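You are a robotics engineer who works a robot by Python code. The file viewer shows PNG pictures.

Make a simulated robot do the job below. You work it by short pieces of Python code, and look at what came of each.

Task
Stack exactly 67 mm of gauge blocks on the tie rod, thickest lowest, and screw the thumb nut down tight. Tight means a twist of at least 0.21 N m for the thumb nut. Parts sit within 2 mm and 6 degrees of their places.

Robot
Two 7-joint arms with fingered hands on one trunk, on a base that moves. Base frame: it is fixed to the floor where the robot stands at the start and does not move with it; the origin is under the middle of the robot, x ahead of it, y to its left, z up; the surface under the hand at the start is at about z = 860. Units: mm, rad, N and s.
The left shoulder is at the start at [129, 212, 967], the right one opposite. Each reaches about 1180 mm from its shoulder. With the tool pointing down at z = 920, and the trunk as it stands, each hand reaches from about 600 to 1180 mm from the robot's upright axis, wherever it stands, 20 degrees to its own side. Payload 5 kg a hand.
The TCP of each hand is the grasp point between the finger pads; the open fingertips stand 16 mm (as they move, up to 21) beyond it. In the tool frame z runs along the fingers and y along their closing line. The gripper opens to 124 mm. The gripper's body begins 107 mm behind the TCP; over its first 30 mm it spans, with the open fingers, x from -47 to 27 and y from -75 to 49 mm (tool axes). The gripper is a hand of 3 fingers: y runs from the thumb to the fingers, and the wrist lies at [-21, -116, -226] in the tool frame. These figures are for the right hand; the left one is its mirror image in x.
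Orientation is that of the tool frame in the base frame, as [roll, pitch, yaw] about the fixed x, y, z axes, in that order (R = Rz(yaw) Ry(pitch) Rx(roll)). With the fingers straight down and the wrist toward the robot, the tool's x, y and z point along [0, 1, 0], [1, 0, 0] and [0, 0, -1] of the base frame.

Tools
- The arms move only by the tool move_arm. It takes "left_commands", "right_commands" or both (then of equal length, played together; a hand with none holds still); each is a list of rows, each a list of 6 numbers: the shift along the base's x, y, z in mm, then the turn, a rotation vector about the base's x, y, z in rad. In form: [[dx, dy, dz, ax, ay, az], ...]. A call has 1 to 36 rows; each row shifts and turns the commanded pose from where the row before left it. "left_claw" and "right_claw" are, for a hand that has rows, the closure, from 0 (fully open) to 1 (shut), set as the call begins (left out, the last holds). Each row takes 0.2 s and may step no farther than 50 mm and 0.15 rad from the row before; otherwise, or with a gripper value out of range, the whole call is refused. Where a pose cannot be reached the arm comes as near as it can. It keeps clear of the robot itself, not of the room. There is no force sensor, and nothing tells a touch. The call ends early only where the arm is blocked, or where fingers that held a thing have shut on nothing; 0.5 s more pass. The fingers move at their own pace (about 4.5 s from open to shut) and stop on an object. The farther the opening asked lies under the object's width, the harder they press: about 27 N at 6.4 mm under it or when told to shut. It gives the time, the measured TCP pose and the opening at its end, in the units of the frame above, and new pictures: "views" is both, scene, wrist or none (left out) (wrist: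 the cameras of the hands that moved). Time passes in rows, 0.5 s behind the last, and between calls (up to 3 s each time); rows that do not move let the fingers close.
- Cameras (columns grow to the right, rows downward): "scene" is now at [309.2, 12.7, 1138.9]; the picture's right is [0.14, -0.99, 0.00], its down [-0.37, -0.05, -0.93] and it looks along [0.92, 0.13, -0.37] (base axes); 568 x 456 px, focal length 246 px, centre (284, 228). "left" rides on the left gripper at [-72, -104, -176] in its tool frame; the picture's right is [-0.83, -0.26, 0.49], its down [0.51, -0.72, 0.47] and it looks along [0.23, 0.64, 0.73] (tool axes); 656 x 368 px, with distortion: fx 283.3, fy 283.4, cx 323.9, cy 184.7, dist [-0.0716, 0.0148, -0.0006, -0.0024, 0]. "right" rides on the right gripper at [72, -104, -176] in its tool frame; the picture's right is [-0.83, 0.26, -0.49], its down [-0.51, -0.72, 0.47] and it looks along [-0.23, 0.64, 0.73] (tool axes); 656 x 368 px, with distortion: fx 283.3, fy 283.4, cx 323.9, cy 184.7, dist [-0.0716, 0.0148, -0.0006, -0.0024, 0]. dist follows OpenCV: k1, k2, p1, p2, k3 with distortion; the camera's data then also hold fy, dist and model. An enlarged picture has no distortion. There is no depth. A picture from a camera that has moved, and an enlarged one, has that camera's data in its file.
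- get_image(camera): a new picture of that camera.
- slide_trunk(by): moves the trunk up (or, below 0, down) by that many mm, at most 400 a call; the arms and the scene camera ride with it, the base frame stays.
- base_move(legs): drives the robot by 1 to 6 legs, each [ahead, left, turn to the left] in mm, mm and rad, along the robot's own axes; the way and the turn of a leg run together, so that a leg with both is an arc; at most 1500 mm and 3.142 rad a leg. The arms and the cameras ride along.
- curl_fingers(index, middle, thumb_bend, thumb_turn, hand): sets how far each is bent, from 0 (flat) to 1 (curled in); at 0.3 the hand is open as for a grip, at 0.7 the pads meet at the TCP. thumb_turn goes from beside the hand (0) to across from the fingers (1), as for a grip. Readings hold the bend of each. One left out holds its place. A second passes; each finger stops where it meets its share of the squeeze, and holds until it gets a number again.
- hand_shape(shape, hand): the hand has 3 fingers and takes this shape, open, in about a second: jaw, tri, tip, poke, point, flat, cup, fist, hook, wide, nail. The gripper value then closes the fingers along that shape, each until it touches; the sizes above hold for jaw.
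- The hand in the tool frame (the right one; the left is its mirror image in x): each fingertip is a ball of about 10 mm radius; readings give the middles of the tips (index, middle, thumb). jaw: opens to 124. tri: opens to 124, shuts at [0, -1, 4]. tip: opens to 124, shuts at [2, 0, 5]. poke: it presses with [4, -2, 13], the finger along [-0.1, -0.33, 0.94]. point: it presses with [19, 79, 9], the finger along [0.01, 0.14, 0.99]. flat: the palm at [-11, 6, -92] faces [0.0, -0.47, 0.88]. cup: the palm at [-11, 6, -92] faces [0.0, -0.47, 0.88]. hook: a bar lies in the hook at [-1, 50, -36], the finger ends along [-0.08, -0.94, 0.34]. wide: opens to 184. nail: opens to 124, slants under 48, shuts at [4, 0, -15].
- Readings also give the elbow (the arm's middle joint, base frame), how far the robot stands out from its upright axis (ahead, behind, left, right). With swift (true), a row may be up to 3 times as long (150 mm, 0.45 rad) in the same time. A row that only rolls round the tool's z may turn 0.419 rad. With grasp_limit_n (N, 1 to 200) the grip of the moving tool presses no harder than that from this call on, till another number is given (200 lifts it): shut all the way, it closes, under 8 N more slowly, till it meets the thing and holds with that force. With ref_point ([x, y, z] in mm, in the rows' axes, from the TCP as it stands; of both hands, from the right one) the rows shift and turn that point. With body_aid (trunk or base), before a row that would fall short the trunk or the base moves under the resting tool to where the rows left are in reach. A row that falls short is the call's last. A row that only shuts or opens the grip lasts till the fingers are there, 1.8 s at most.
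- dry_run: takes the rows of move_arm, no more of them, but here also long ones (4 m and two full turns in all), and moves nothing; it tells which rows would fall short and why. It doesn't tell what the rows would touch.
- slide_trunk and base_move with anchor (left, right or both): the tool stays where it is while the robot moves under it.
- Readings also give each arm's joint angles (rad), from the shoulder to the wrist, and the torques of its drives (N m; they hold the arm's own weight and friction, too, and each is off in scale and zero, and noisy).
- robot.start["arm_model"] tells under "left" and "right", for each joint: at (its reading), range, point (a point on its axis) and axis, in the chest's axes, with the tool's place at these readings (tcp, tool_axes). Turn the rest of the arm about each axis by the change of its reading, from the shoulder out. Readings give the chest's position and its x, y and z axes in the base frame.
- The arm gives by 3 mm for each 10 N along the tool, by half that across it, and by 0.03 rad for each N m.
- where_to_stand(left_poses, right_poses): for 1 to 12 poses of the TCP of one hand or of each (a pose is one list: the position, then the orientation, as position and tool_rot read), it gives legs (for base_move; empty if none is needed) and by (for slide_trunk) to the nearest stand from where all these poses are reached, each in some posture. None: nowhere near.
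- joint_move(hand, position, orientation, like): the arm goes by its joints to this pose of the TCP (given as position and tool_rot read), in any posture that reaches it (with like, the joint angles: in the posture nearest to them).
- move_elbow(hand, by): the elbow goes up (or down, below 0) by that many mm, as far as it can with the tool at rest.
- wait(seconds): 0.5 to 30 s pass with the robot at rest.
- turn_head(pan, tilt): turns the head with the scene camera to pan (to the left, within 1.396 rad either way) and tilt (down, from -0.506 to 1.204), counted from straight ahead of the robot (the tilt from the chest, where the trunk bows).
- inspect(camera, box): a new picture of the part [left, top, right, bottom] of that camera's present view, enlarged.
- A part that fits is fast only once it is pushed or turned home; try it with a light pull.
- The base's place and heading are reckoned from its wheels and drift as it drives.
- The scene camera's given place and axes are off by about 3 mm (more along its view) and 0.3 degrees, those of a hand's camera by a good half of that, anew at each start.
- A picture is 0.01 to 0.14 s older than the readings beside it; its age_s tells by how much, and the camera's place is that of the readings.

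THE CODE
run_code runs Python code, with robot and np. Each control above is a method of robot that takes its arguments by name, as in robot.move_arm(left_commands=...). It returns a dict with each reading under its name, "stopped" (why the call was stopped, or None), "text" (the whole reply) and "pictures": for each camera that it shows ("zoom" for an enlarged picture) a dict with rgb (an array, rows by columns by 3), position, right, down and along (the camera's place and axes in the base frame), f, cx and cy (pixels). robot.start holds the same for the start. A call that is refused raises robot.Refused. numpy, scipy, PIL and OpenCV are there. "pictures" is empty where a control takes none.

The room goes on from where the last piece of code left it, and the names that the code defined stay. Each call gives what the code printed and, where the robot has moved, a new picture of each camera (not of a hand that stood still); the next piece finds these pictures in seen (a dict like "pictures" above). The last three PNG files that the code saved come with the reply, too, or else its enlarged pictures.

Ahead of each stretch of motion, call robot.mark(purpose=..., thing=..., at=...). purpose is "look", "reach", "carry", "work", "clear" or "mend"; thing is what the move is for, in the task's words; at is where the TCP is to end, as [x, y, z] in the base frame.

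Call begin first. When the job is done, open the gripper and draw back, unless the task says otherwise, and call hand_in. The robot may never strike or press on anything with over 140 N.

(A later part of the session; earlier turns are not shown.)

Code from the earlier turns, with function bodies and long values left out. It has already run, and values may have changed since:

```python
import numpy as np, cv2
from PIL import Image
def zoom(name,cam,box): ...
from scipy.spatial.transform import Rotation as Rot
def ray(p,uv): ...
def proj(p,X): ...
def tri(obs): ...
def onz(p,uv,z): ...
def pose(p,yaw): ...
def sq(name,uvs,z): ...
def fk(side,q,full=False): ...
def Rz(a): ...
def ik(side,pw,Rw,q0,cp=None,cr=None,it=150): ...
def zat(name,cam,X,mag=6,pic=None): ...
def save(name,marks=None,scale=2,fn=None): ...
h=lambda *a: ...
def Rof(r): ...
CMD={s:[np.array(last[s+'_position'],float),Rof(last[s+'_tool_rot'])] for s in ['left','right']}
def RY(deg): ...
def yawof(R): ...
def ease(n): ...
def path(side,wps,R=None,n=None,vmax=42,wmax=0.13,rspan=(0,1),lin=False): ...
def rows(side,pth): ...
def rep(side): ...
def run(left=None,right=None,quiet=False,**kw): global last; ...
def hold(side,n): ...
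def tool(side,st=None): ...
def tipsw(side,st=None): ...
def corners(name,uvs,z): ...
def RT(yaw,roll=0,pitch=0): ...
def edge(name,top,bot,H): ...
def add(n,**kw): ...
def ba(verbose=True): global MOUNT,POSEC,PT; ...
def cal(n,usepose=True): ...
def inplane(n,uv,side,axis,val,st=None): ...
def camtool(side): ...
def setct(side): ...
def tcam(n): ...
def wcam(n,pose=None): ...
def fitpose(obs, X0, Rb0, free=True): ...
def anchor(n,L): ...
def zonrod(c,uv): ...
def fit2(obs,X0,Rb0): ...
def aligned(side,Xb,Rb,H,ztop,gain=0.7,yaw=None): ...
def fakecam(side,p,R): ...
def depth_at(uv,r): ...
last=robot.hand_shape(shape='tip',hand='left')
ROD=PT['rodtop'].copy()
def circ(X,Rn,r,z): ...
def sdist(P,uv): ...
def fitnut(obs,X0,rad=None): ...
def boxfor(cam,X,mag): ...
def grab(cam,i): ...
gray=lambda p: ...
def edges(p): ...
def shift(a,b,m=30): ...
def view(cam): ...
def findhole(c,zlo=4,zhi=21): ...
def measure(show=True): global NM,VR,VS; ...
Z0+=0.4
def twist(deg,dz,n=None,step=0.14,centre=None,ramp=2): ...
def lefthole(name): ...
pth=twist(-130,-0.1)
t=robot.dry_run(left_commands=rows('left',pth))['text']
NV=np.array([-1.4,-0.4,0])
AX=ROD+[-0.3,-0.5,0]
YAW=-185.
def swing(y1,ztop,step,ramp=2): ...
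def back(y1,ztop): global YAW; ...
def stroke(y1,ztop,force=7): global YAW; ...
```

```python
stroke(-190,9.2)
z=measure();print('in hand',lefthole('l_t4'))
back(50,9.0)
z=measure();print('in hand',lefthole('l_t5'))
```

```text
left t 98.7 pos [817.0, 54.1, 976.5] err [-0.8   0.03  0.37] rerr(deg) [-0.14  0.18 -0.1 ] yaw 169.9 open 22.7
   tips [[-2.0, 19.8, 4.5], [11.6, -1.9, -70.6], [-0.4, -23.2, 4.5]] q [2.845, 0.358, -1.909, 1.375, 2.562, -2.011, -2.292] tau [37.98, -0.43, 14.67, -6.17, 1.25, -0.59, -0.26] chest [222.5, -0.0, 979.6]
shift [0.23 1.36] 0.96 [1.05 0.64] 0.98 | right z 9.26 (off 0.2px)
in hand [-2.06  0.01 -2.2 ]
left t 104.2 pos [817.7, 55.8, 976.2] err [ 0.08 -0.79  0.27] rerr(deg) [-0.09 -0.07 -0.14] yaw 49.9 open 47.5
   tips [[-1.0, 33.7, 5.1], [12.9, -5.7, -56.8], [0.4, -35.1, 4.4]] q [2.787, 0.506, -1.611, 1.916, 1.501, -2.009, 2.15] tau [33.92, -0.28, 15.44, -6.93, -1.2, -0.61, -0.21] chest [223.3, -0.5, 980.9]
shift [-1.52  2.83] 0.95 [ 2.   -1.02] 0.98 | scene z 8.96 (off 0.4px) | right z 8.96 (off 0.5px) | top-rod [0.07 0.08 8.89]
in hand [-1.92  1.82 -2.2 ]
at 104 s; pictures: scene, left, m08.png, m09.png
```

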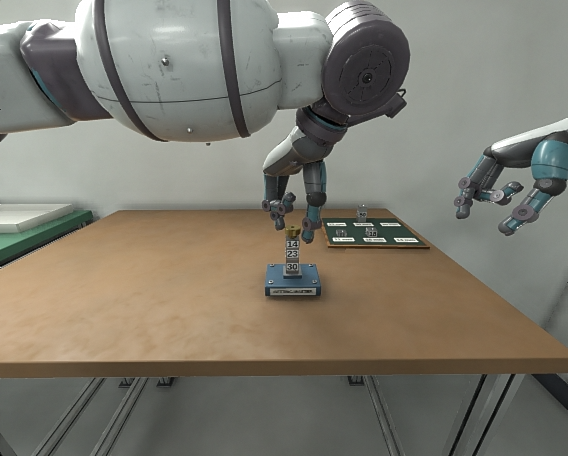

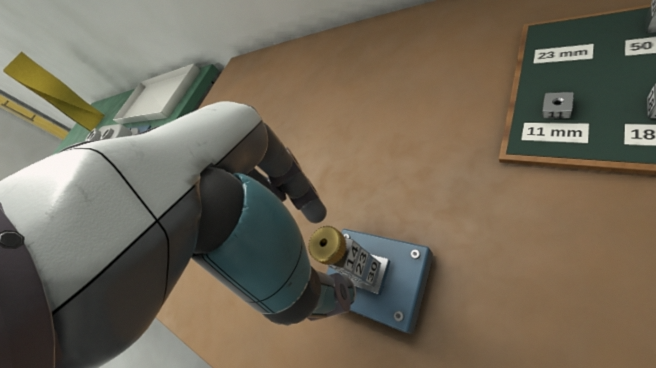

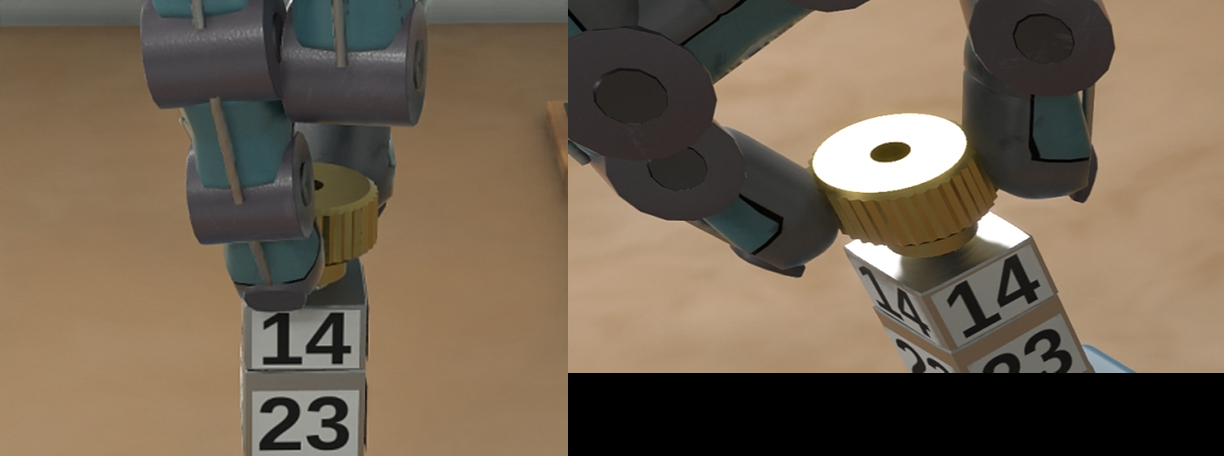

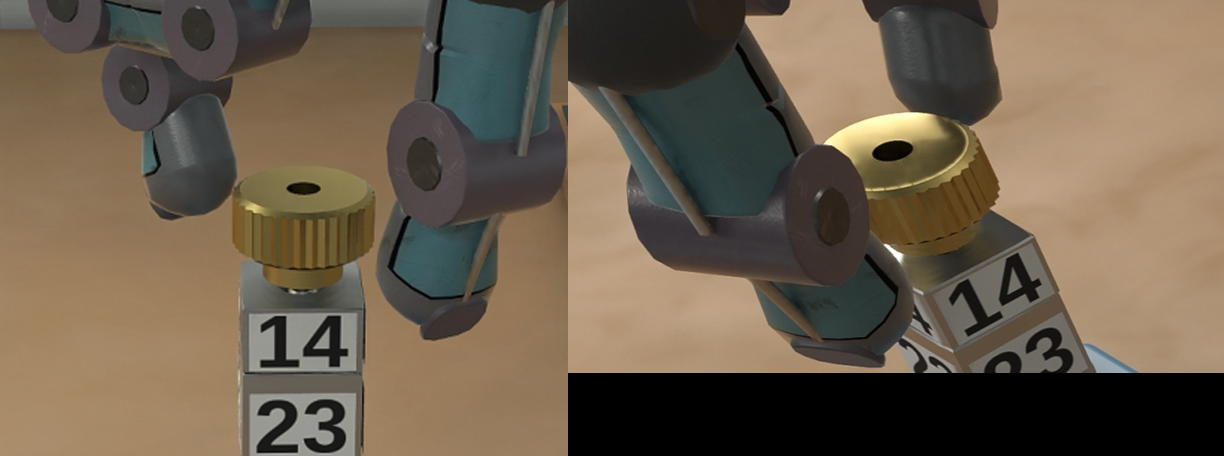

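```python
AX=AX+[0.35,0.25,0]
for i in range(2):
    stroke(-190,z-0.55)
    back(50,z-0.5)
    z2=measure(show=(i==1));print('in hand',lefthole('l_t6'))
    if z2 is None or not 0.4<z-z2<1.0: print('unexpected advance');break
    z=z2
```

```text
left t 113.1 pos [818.0, 52.6, 976.1] err [-0.15 -1.72  0.83] rerr(deg) [0.01 0.03 0.08] yaw 170.1 open 25.6
   tips [[-2.3, 19.8, 5.6], [12.0, -2.4, -71.2], [-2.0, -24.3, 3.9]] q [2.848, 0.36, -1.908, 1.379, 2.562, -2.007, -2.285] tau [40.48, 0.39, 16.34, -7.35, 1.34, -1.01, -0.22] chest [223.7, 0.3, 979.9]
left t 118.8 pos [817.7, 57.0, 977.8] err [-0.27  0.16  2.48] rerr(deg) [-0.05 -0.11 -0.31] yaw 49.7 open 47.5
   tips [[0.0, 34.2, 4.3], [13.4, -4.4, -57.0], [0.4, -34.9, 3.6]] q [2.784, 0.506, -1.604, 1.913, 1.501, -2.012, 2.147] tau [33.47, -0.45, 15.39, -7.07, -1.16, -0.6, -0.17] chest [223.0, -0.1, 980.4]
shift [-1.46  1.81] 0.96 [ 1.17 -1.02] 0.99 | scene z 8.36 (off 0.4px) | right z 8.36 (off 0.3px) | top-rod [0.05 0.09 8.33]
in hand [-2.37  1.06 -2.2 ]
left t 127.1 pos [817.2, 55.4, 977.3] err [-0.95  1.08  2.59] rerr(deg) [-0.19  0.24 -0.15] yaw 169.8 open 22.7
   tips [[-1.7, 20.4, 4.8], [13.5, -3.0, -70.7], [-1.4, -24.3, 3.9]] q [2.843, 0.358, -1.906, 1.375, 2.56, -2.012, -2.29] tau [38.27, 0.37, 16.18, -7.28, 1.63, -0.34, -0.33] chest [222.8, -0.2, 981.2]
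left t 132.8 pos [817.1, 55.8, 977.8] err [-0.87 -1.04  3.04] rerr(deg) [-0.14 -0.11  0.09] yaw 50.1 open 46.0
   tips [[0.6, 32.7, 4.0], [12.2, -4.0, -56.7], [0.4, -35.1, 3.6]] q [2.784, 0.504, -1.606, 1.915, 1.503, -2.016, 2.154] tau [33.7, -0.18, 15.23, -7.17, -1.17, -0.59, -0.2] chest [222.5, -0.6, 981.4]
shift [-1.14  3.91] 0.97 [ 1.26 -0.98] 0.98 | scene z 7.66 (off 0.4px) | right z 7.76 (off 0.2px) | top-rod [-0.    0.08  7.64]
in hand [-3.18  1.26 -2.2 ]
at 133 s; pictures: scene, m11.png
```

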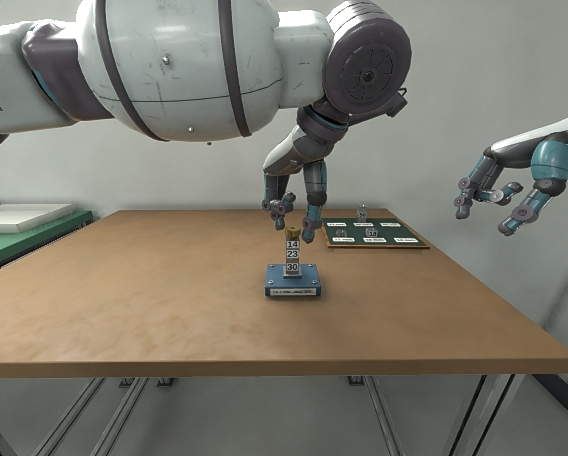

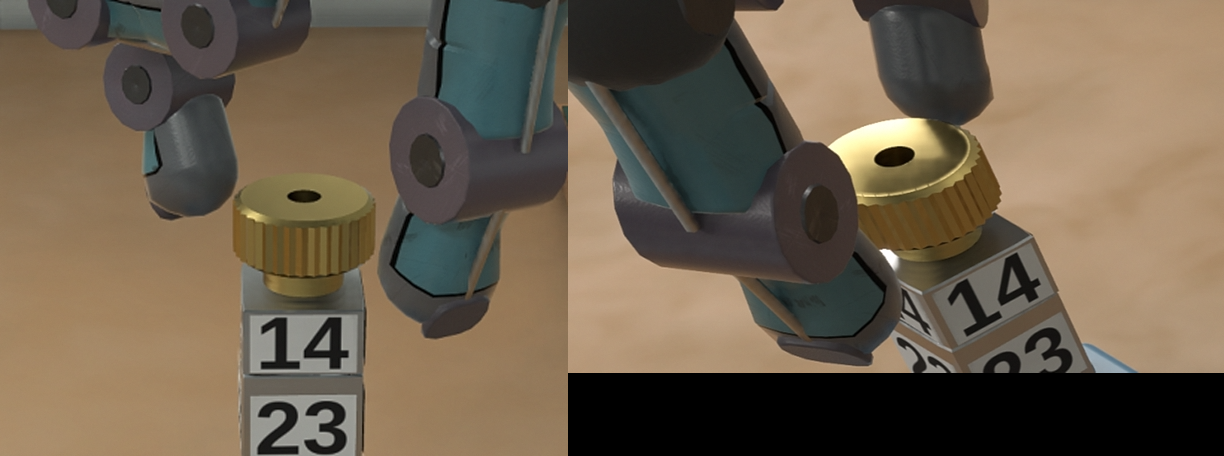

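```python
N=ROD+[0,0,7.65]
I,e=tri([(VS,(190.5,169)),(VR,(366,65))]);print('index rel nut (tool axes)',(I-N)@RY(50),e)
save('l_t6')
c=tcam('l_t6');print([onz(c,proj(c,np.array([-3.18,1.26,-2.2])),z_) for z_ in(-2,-1,0,1)])
print((tipsw('left')-N)@RY(50))
zat('s_t6','scene',ROD+[0,0,3],9);save('s_t6')
zat('r_t6','right',ROD+[0,0,5],7);save('r_t6')
```

```text
index rel nut (tool axes) [ 1.63 32.56  2.19] [1.02 1.02]
[array([-3.1 ,  1.38, -2.  ]), array([-2.7 ,  1.97, -1.  ]), array([-2.3 ,  2.57,  0.  ]), array([-1.9 ,  3.16,  1.  ])]
[[  1.84  31.59   3.61]
 [ 13.56  -5.1  -57.08]
 [  1.53 -36.21   3.17]]
at 133 s; pictures: l_t6.png, s_t6.png, r_t6.png
```

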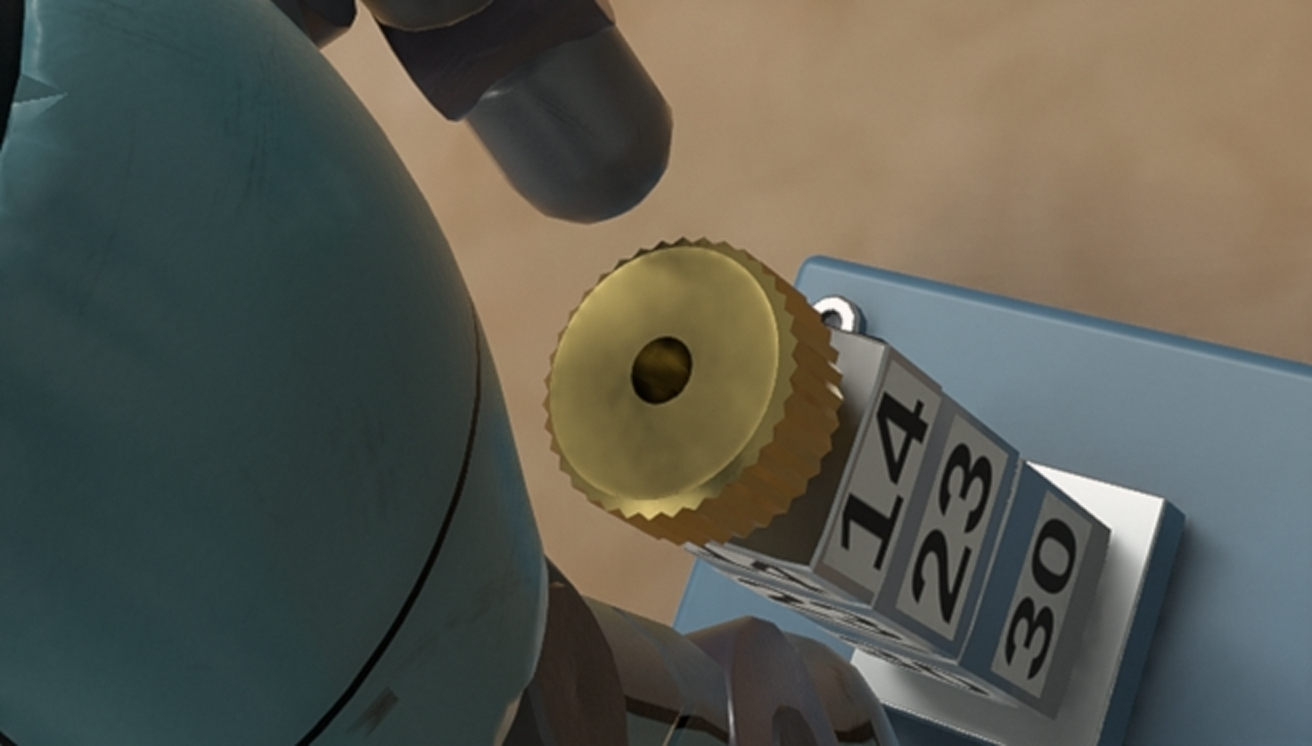

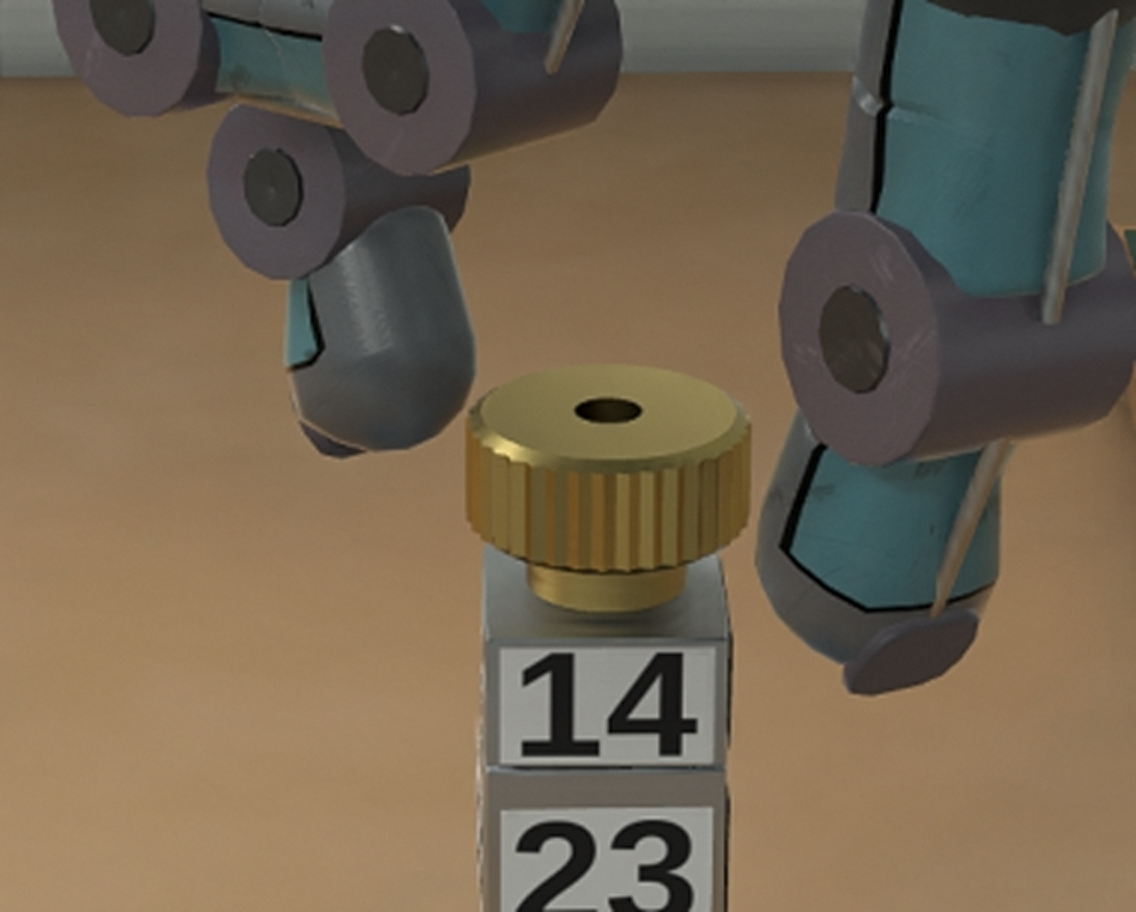

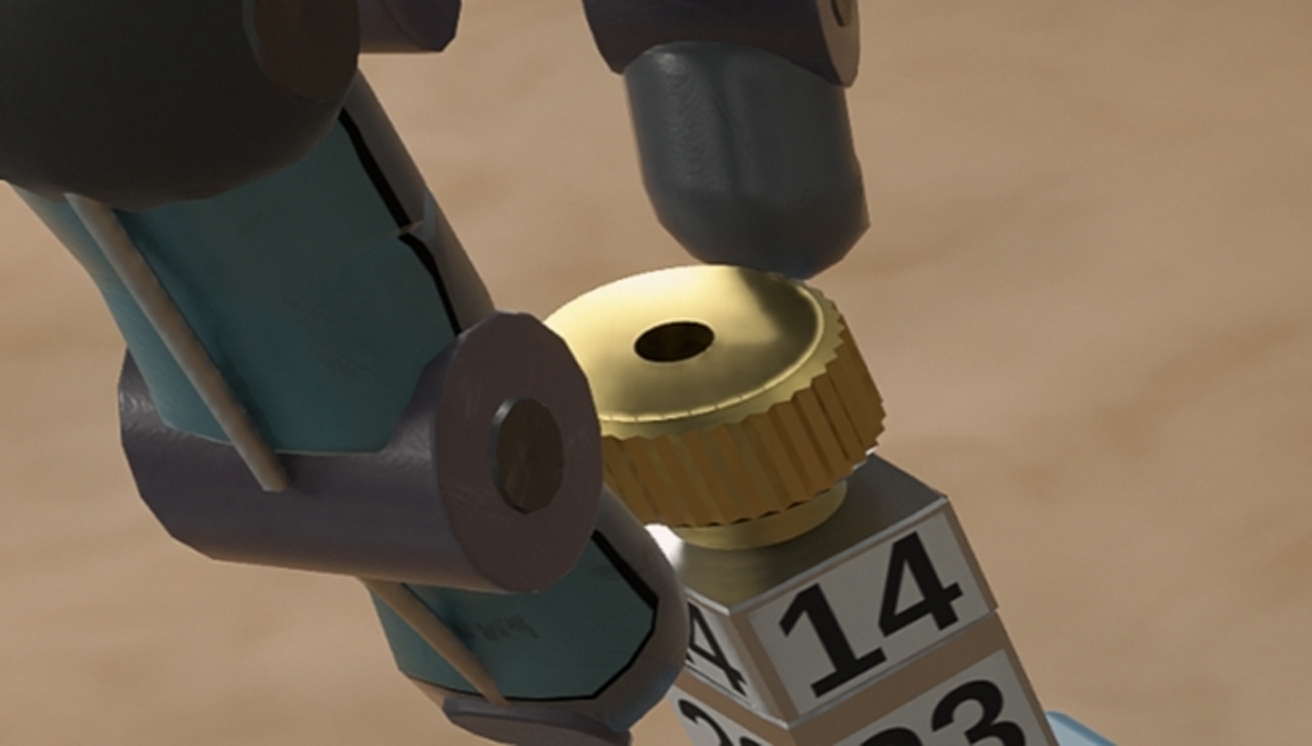

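```python
def nudge(d):
    global AX,Z0
    d=RY(YAW)@np.array(d,float);AX=AX+[d[0],d[1],0];Z0+=d[2]
    run(left=[(CMD['left'][0]+d,CMD['left'][1])],left_claw=0.69,quiet=True)
nudge([-0.1,1.3,1.7])
print('in hand',lefthole('l_t7'))
stroke(-190,z-0.55)
zs=measure();print('in hand',lefthole('l_t7'))
back(45,z-0.6)
z=measure();print('in hand',lefthole('l_t8'))
print((tipsw('left')-(ROD+[0,0,z]))@RY(YAW))
```

```text
in hand [-1.81  0.64 -2.2 ]
left t 141.1 pos [818.3, 54.7, 976.2] err [-0.76 -0.55  3.89] rerr(deg) [-0.05  0.04 -0.1 ] yaw 169.9 open 21.1
   tips [[-1.6, 19.6, 4.8], [12.0, -3.3, -70.7], [-0.3, -23.0, 3.9]] q [2.845, 0.358, -1.909, 1.375, 2.56, -2.011, -2.292] tau [37.77, 1.79, 14.77, -7.1, 0.85, -0.95, -0.24] chest [223.1, -1.5, 980.6]
shift [-0.26  2.1 ] 0.98 [1.67 0.12] 0.98 | right z 7.26 (off 0.2px)
in hand [-2.64 -0.44 -2.2 ]
left t 147.0 pos [819.7, 56.6, 977.0] err [ 0.71 -1.23  4.74] rerr(deg) [-0.23 -0.18 -0.13] yaw 44.9 open 46.0
   tips [[-0.1, 33.8, 5.5], [12.8, -4.4, -57.3], [-0.7, -35.6, 3.7]] q [2.791, 0.525, -1.607, 1.937, 1.475, -1.967, 2.072] tau [32.73, -0.21, 15.59, -7.02, -1.1, -0.4, -0.22] chest [222.3, -1.4, 979.5]
shift [-1.19 -0.92] 0.99 [-0.78 -1.11] 0.99 | scene z 7.46 (off 0.3px) | right z 7.26 (off 0.5px) | top-rod [0.1  0.04 7.33]
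in hand [-1.57  0.06 -2.2 ]
[[ -0.38  34.99   5.58]
 [ 12.92  -3.14 -57.18]
 [ -0.81 -34.41   3.74]]
at 147 s; pictures: scene, left, m12.png, m13.png
```

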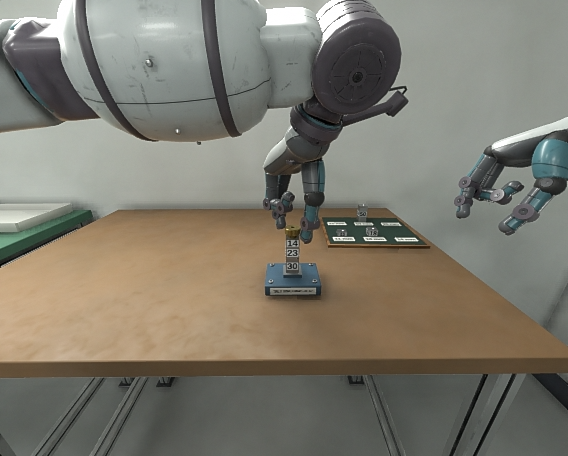

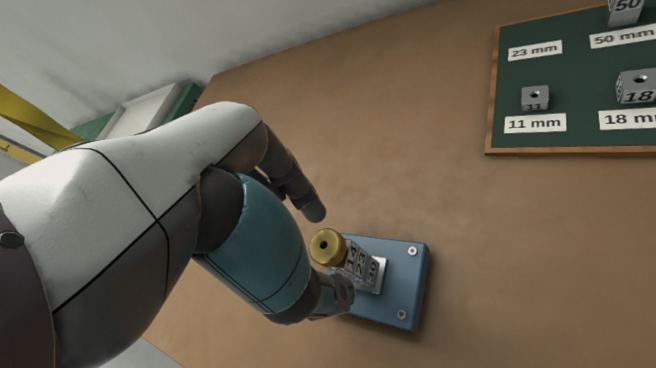

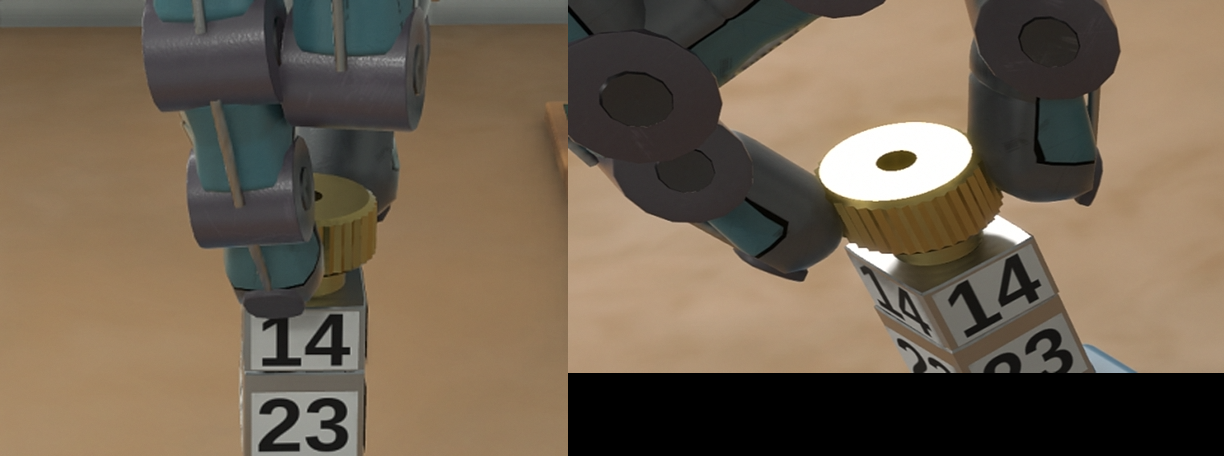

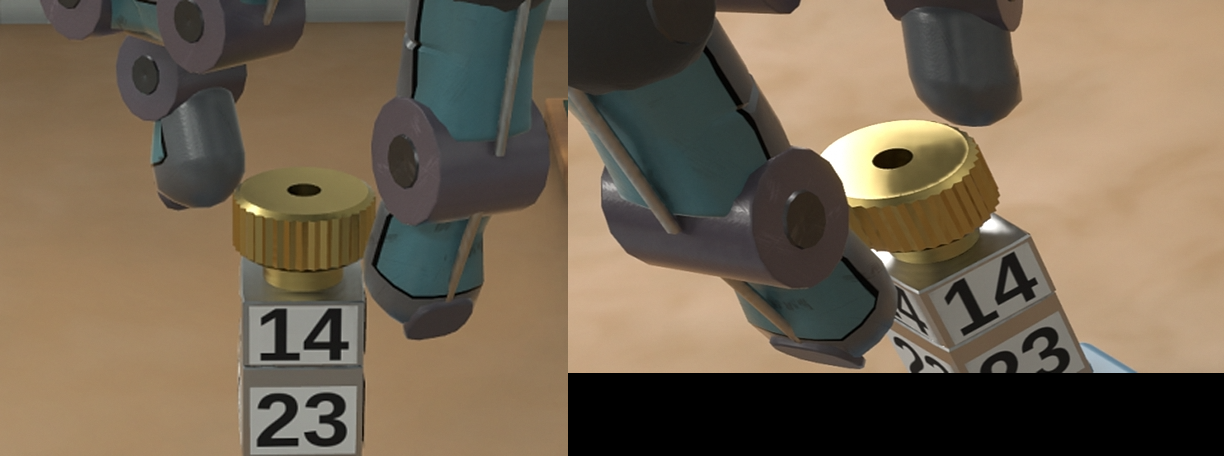

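```python
from scipy.ndimage import map_coordinates
def rimsig(c,X,Rn,a0,a1,r=13.75,z=1.3):
    a=np.radians(np.arange(a0,a1,0.25));Pw=X+np.c_[r*np.cos(a),r*np.sin(a),np.full_like(a,-z)]@Rn.T
    uv=proj(c,Pw)-0.25;g=np.log(c['rgb'].astype(float)+10);g=g[...,1]-g[...,0]*0.5
    return a,map_coordinates(g,[uv[:,1],uv[:,0]],order=1)
def phase(a,s,N=40):
    from scipy.ndimage import gaussian_filter1d
    s=s-gaussian_filter1d(s,24);w_=np.hanning(len(s));F=(s*w_*np.exp(1j*N*a)).sum()/w_.sum()
    return np.degrees(np.angle(F))/N%(360/N),abs(F)
N=ROD+[0,0,7.33]
for nm,c,a0,a1 in[('scene',VS,140,230),('right',VR,235,320)]:
    a,s=rimsig(c,N,np.eye(3),a0,a1);print(nm,[(n,round(phase(a,s,n)[1],3)) for n in range(32,49,2)],phase(a,s))
c=tcam('l_t8');Rl=np.diag([1.,-1,-1]);a,s=rimsig(c,np.array([-1.57,0.06,-2.2]),Rl,60,230);print('left',[(n,round(phase(a,s,n)[1],3)) for n in range(32,49,2)],phase(a,s))
zat('s_g1','scene',ROD+[0,0,-5],14);save('s_g1')
zat('r_g1','right',ROD+[0,0,-4],10);save('r_g1')
```

```text
scene [(32, np.float64(0.041)), (34, np.float64(0.043)), (36, np.float64(0.039)), (38, np.float64(0.034)), (40, np.float64(0.03)), (42, np.float64(0.022)), (44, np.float64(0.012)), (46, np.float64(0.005)), (48, np.float64(0.003))] (np.float64(3.097664076728317), np.float64(0.030060617592244016))
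right [(32, np.float64(0.013)), (34, np.float64(0.016)), (36, np.float64(0.018)), (38, np.float64(0.018)), (40, np.float64(0.015)), (42, np.float64(0.012)), (44, np.float64(0.009)), (46, np.float64(0.006)), (48, np.float64(0.004))] (np.float64(2.681644219845528), np.float64(0.015232445807815449))
left [(32, np.float64(0.007)), (34, np.float64(0.016)), (36, np.float64(0.024)), (38, np.float64(0.009)), (40, np.float64(0.004)), (42, np.float64(0.006)), (44, np.float64(0.002)), (46, np.float64(0.002)), (48, np.float64(0.001))] (np.float64(3.7584561905377947), np.float64(0.003510304589054763))
at 147 s; pictures: s_g1.png, r_g1.png
```

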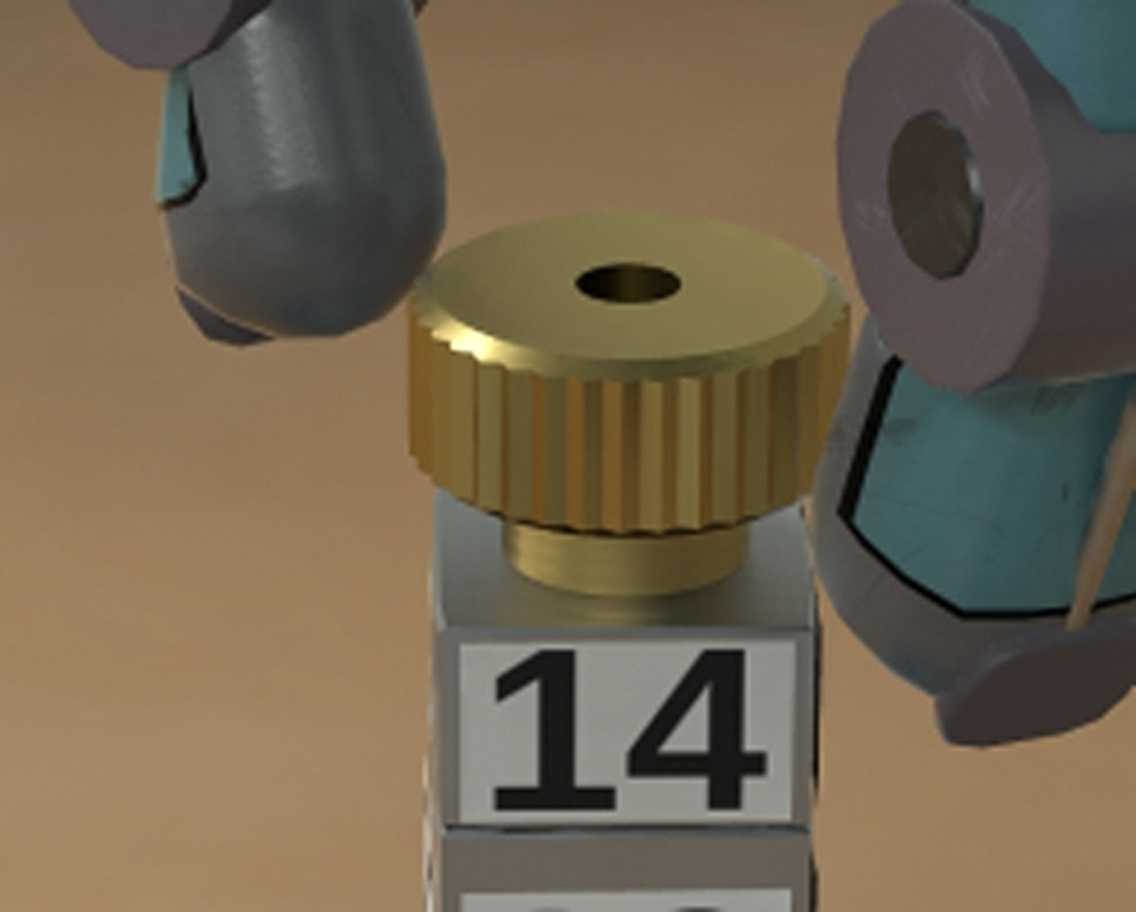

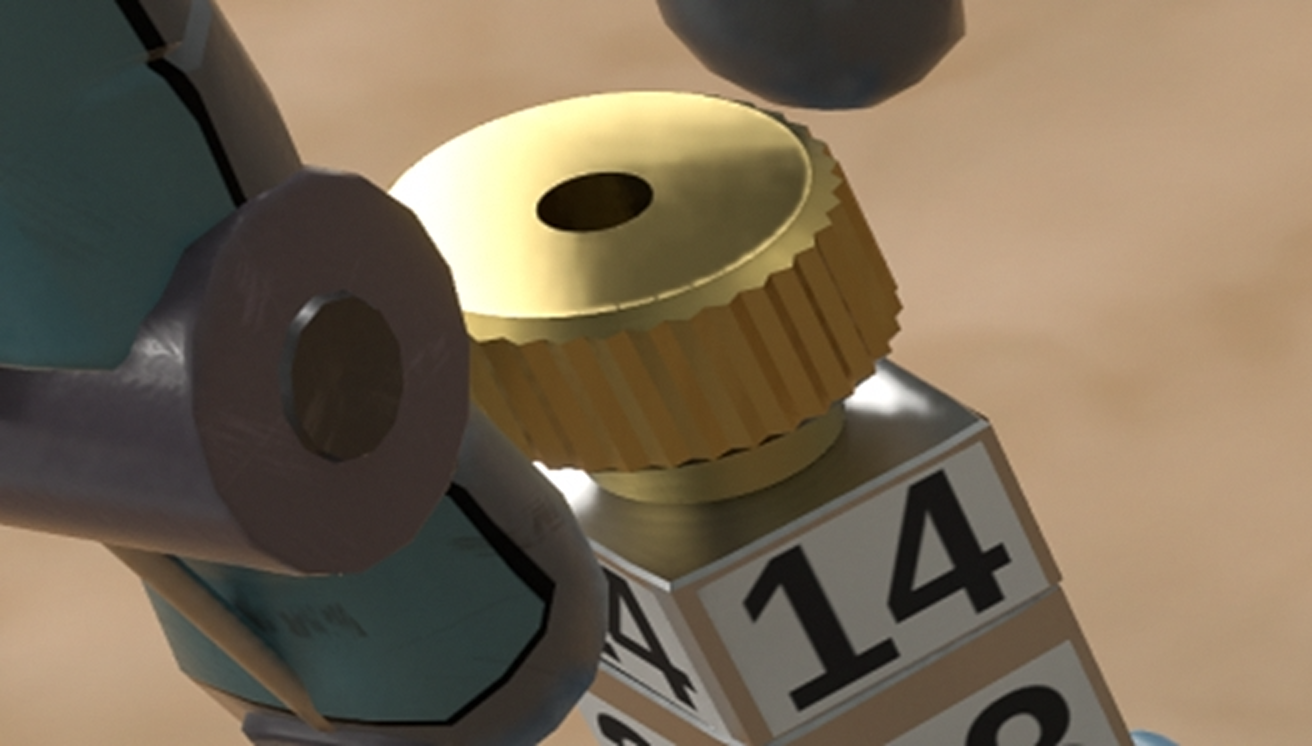

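```python
def phases(show=True):
    z=measure(show=show);N=ROD+[0,0,7.25];o=[]
    for nm,c,a0,a1 in[('scene',VS,140,230),('right',VR,225,310)]:
        hh=findhole(c)
        c=dict(c)
        if hh: d=hh[1]-proj(c,N);c['cx']+=d[0];c['cy']+=d[1]
        ph,am=phase(*rimsig(c,N,np.eye(3),a0,a1),36);o.append('%s %.1f (%.3f)'%(nm,ph,am))
    X=lefthole('l_p')
    if X is not None:
        ph,am=phase(*rimsig(tcam('l_p'),X,np.diag([1.,-1,-1]),110,230),36);yw=yawof(tool('left')[1]);o.append('in hand %.1f (%.3f) -> world %.1f; hole %s'%(ph,am,(ph+yw)%10,X))
    print('PHASE',' | '.join(o));return z
phases(False);TAU={'free45':last['left_joint torques']}
run(left=hold('left',1),left_claw=1.0,grasp_limit_n=18);phases(False)
run(left=swing(10,z-0.2,0.12));YAW=10;phases();save('l_p')
```

```text
shift [-1.19 -0.92] 0.99 [-0.78 -1.11] 0.99 | scene z 7.46 (off 0.3px) | right z 7.26 (off 0.5px) | top-rod [0.09 0.04 7.33]
PHASE scene 2.0 (0.040) | right 1.3 (0.014) | in hand 0.3 (0.024) -> world 5.1; hole [-1.57  0.07 -2.2 ]
left t 149.3 pos [819.4, 56.4, 976.6] err [ 0.41 -1.43  4.34] rerr(deg) [ 0.1  -0.19 -0.18] yaw 44.8 open 21.1
   tips [[-1.9, 19.9, 4.9], [11.7, -4.1, -70.4], [0.2, -21.0, 4.1]] q [2.793, 0.525, -1.607, 1.939, 1.475, -1.969, 2.07] tau [32.49, 1.17, 15.2, -7.24, -1.15, -0.95, -0.27] chest [222.5, -1.6, 979.5]
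shift [-0.84 -0.51] 0.96 [-0.02 -0.06] 1.00 | scene z 7.36 (off 0.6px) | right z 7.26 (off 0.3px) | top-rod [-0.04  0.1   7.31]
PHASE scene 2.1 (0.049) | right 7.5 (0.016) | in hand 1.2 (0.014) -> world 6.0; hole [-1.82 -0.05 -2.2 ]
left t 151.3 pos [819.5, 57.2, 976.1] err [-0.35 -0.81  3.75] rerr(deg) [-0.07 -0.28 -0.31] yaw 9.7 open 21.2
   tips [[-1.9, 19.9, 4.9], [11.4, -3.9, -70.8], [-0.9, -20.9, 4.8]] q [2.742, 0.681, -1.534, 2.049, 1.365, -1.66, 1.501] tau [31.19, -1.55, 15.95, -6.8, -1.37, -0.42, -0.35] chest [222.6, -0.9, 980.5]
shift [-0.33  2.75] 0.97 [0.2  0.21] 0.99 | right z 7.26 (off 0.2px)
PHASE scene 9.1 (0.006) | right 9.1 (0.013) | in hand 9.2 (0.008) -> world 8.9; hole [-2.43  0.45 -2.2 ]
at 151 s; pictures: scene, left, m16.png, l_p.png
```

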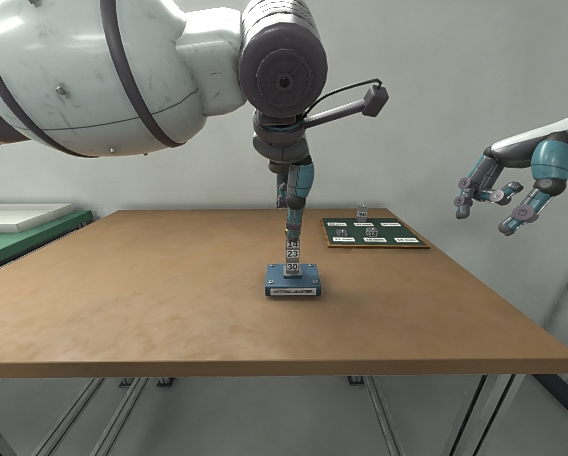

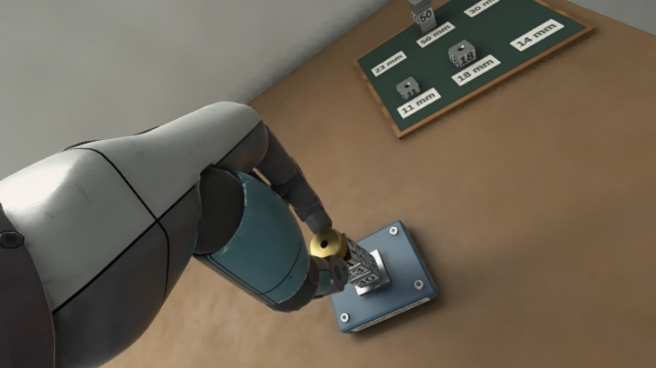

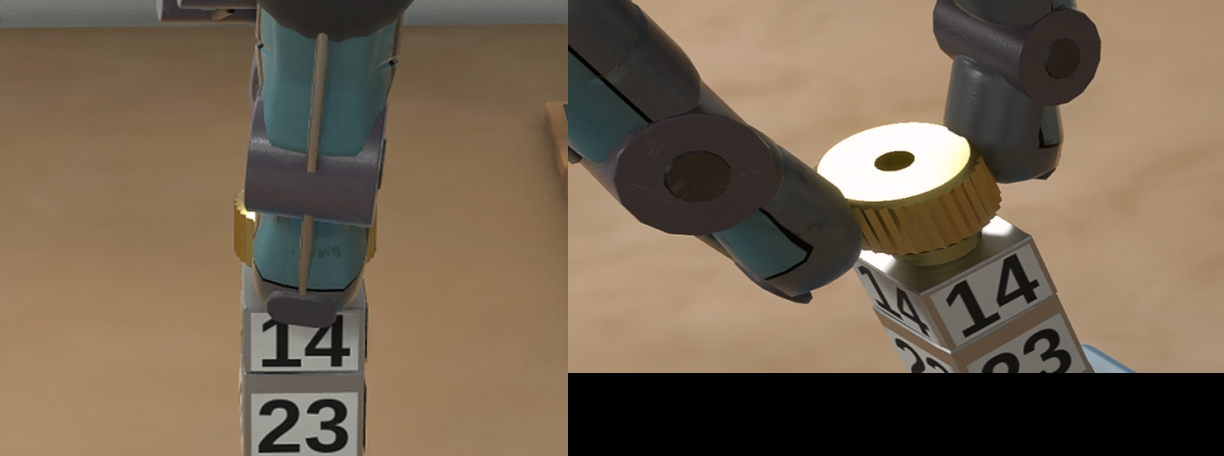

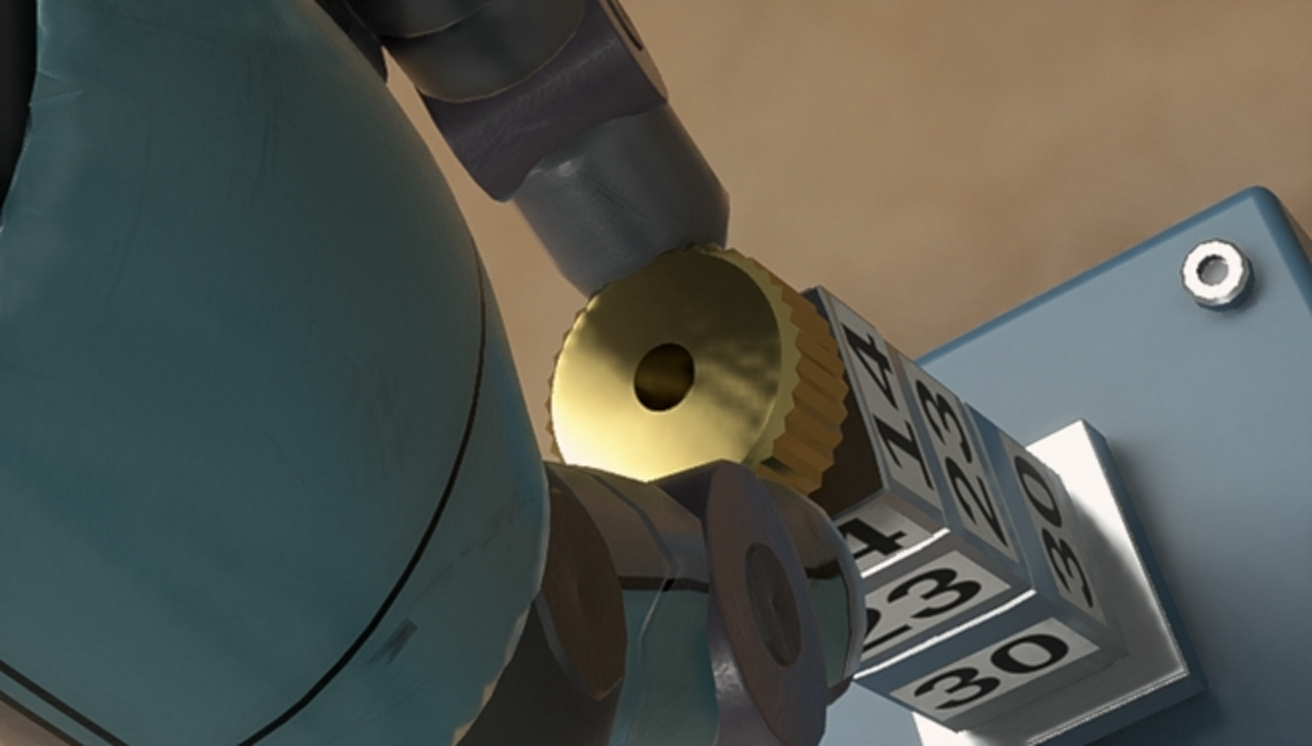

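```python
KEEP=[]
def keep(lbl):
    c=view('right');s=view('scene');lefthole('l_p');KEEP.append((lbl,c,s,tcam('l_p'),dict((k,v) for k,v in last.items() if k.startswith('left') or k.startswith('chest'))))
def unwrap(c,a0,a1):
    N=ROD+[0,0,7.25];c=dict(c);hh=findhole(c)
    if hh: d=hh[1]-proj(c,N);c['cx']+=d[0];c['cy']+=d[1]
    a=np.radians(np.arange(a0,a1,0.1));zz=np.arange(-1.5,13,0.1)
    A,ZZ=np.meshgrid(a,zz);uv=proj(c,N+np.c_[13.7*np.cos(A).ravel(),13.7*np.sin(A).ravel(),-ZZ.ravel()])-0.25
    return cv2.remap(c['rgb'],uv[:,0].reshape(A.shape).astype(np.float32),uv[:,1].reshape(A.shape).astype(np.float32),cv2.INTER_CUBIC)
def strips(idx,which=1,a0=205,a1=325,fn='strips.png'):
    L=[]
    for i in idx:
        im=np.ascontiguousarray(np.clip(unwrap(KEEP[i][which],a0,a1)*1.5,0,255).astype(np.uint8))
        for x in range(0,im.shape[1],100): im[60:80,x]=(255,0,0)
        cv2.putText(im,KEEP[i][0],(5,100),0,0.7,(255,255,255),2);L.append(im)
    Image.fromarray(np.vstack(L)).save(fn)
keep('10')
run(left=swing(-15,z-0.25,0.12));YAW=-15;phases();keep('-15');strips([0,1]);save('l_p')
```

```text
left t 152.8 pos [820.0, 56.7, 976.0] err [-0.44 -1.11  3.7 ] rerr(deg) [ 0.26 -0.34 -0.46] yaw -15.5 open 21.2
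   tips [[-1.9, 19.9, 4.9], [11.4, -3.9, -70.8], [-0.6, -20.9, 3.3]] q [2.62, 0.766, -1.4, 2.051, 1.393, -1.477, 1.04] tau [30.95, -1.9, 16.65, -5.65, -1.0, 0.86, -0.2] chest [222.6, -1.0, 980.1]
shift [-0.29  1.9 ] 0.98 [0.34 0.27] 0.97 | right z 7.16 (off 0.2px)
PHASE scene 9.2 (0.048) | right 3.5 (0.030) | in hand 7.4 (0.007) -> world 1.9; hole [-2.07  0.31 -2.2 ]
at 153 s; pictures: scene, left, m17.png, strips.png, l_p.png
```

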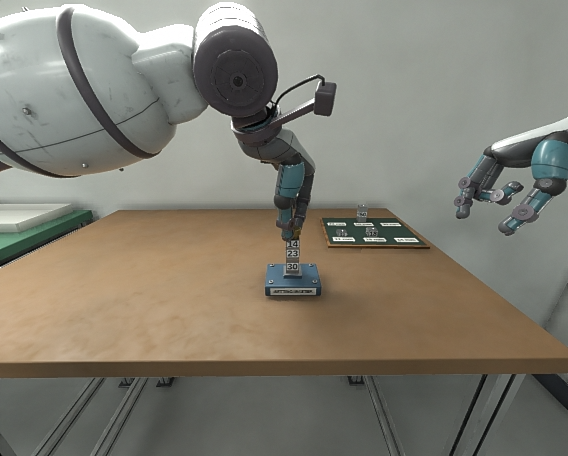

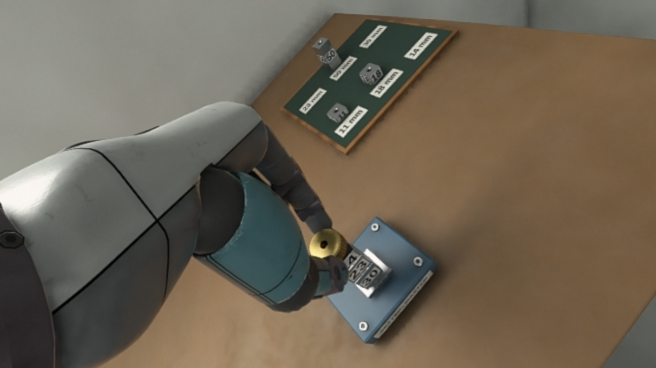

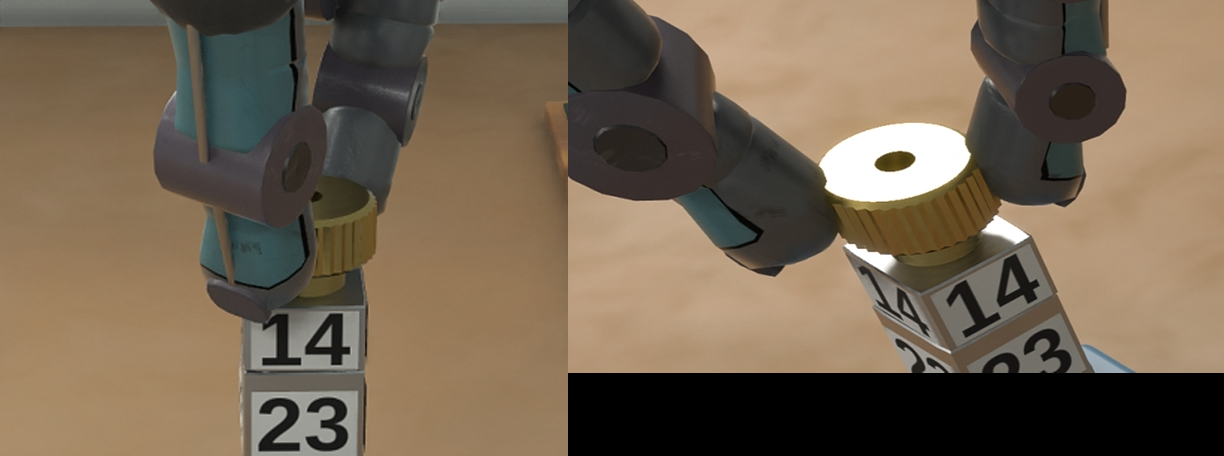

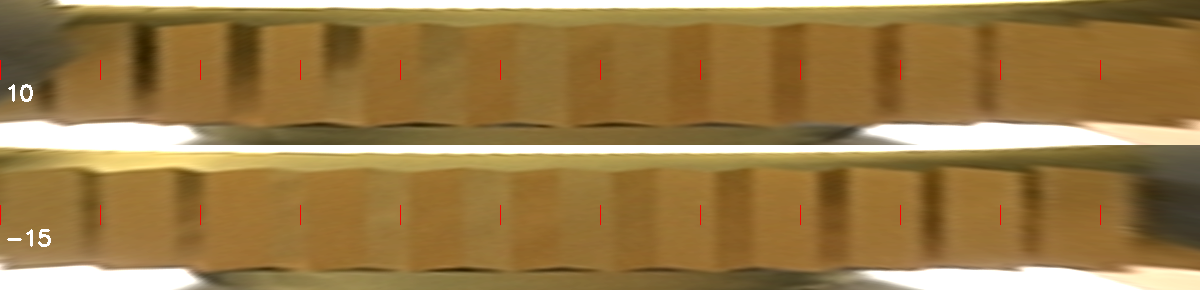

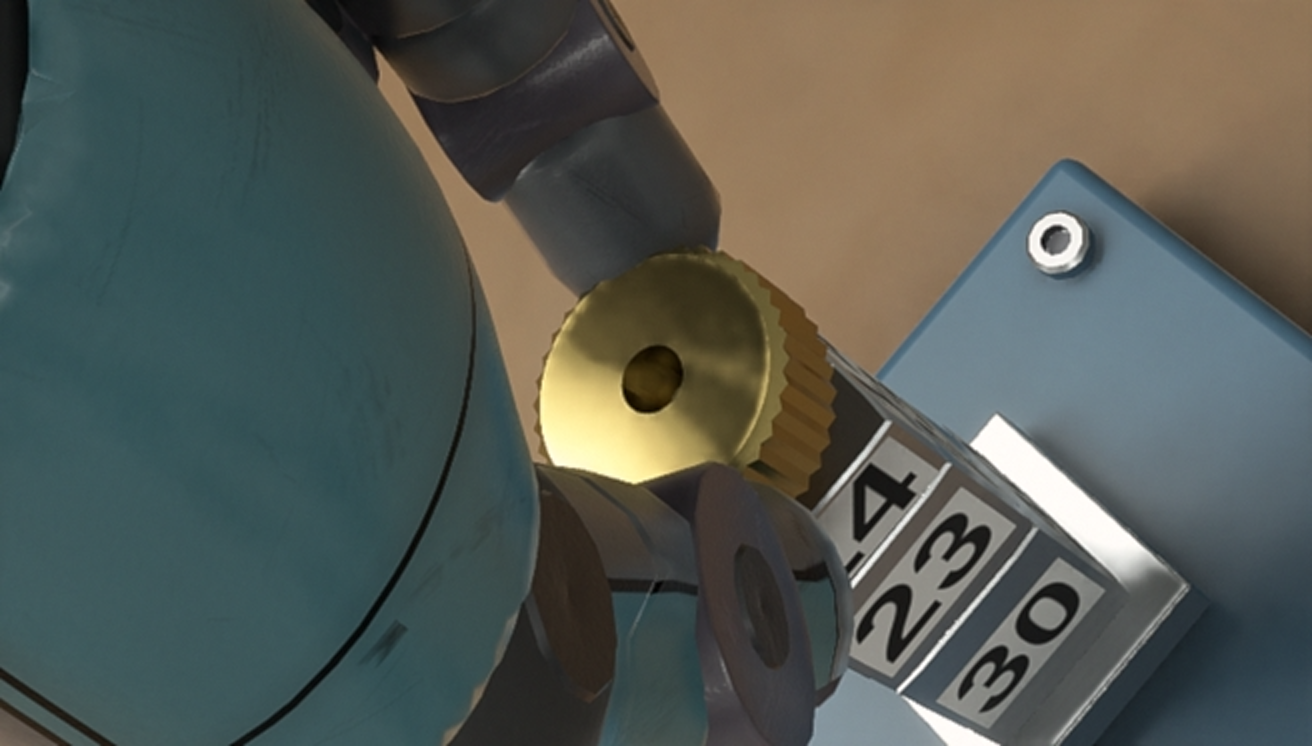

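```python
run(left=swing(-58,z-0.35,0.12));YAW=-58;phases();keep('-58');strips([0,1,2]);save('l_p',scale=1)
```

```text
left t 154.9 pos [818.7, 56.4, 976.1] err [-2.39 -0.56  3.9 ] rerr(deg) [-0.15 -0.36 -0.43] yaw -58.4 open 21.1
   tips [[-1.9, 19.9, 4.9], [11.4, -3.9, -70.8], [-0.6, -20.9, 3.3]] q [2.487, 0.806, -1.278, 1.915, 1.744, -1.278, 0.148] tau [32.37, -1.16, 17.16, -4.36, -0.04, 1.42, -0.17] chest [223.4, -0.5, 979.9]
shift [-0.11 -0.04] 0.99 [0.37 0.25] 0.97 | scene z 7.06 (off 0.1px) | right z 6.96 (off 0.1px) | top-rod [-0.03 -0.02  7.03]
PHASE scene 7.1 (0.009) | right 0.4 (0.045) | in hand 8.3 (0.005) -> world 9.9; hole [-1.95  0.22 -2.2 ]
at 155 s; pictures: scene, left, m18.png, strips.png, l_p.png
```

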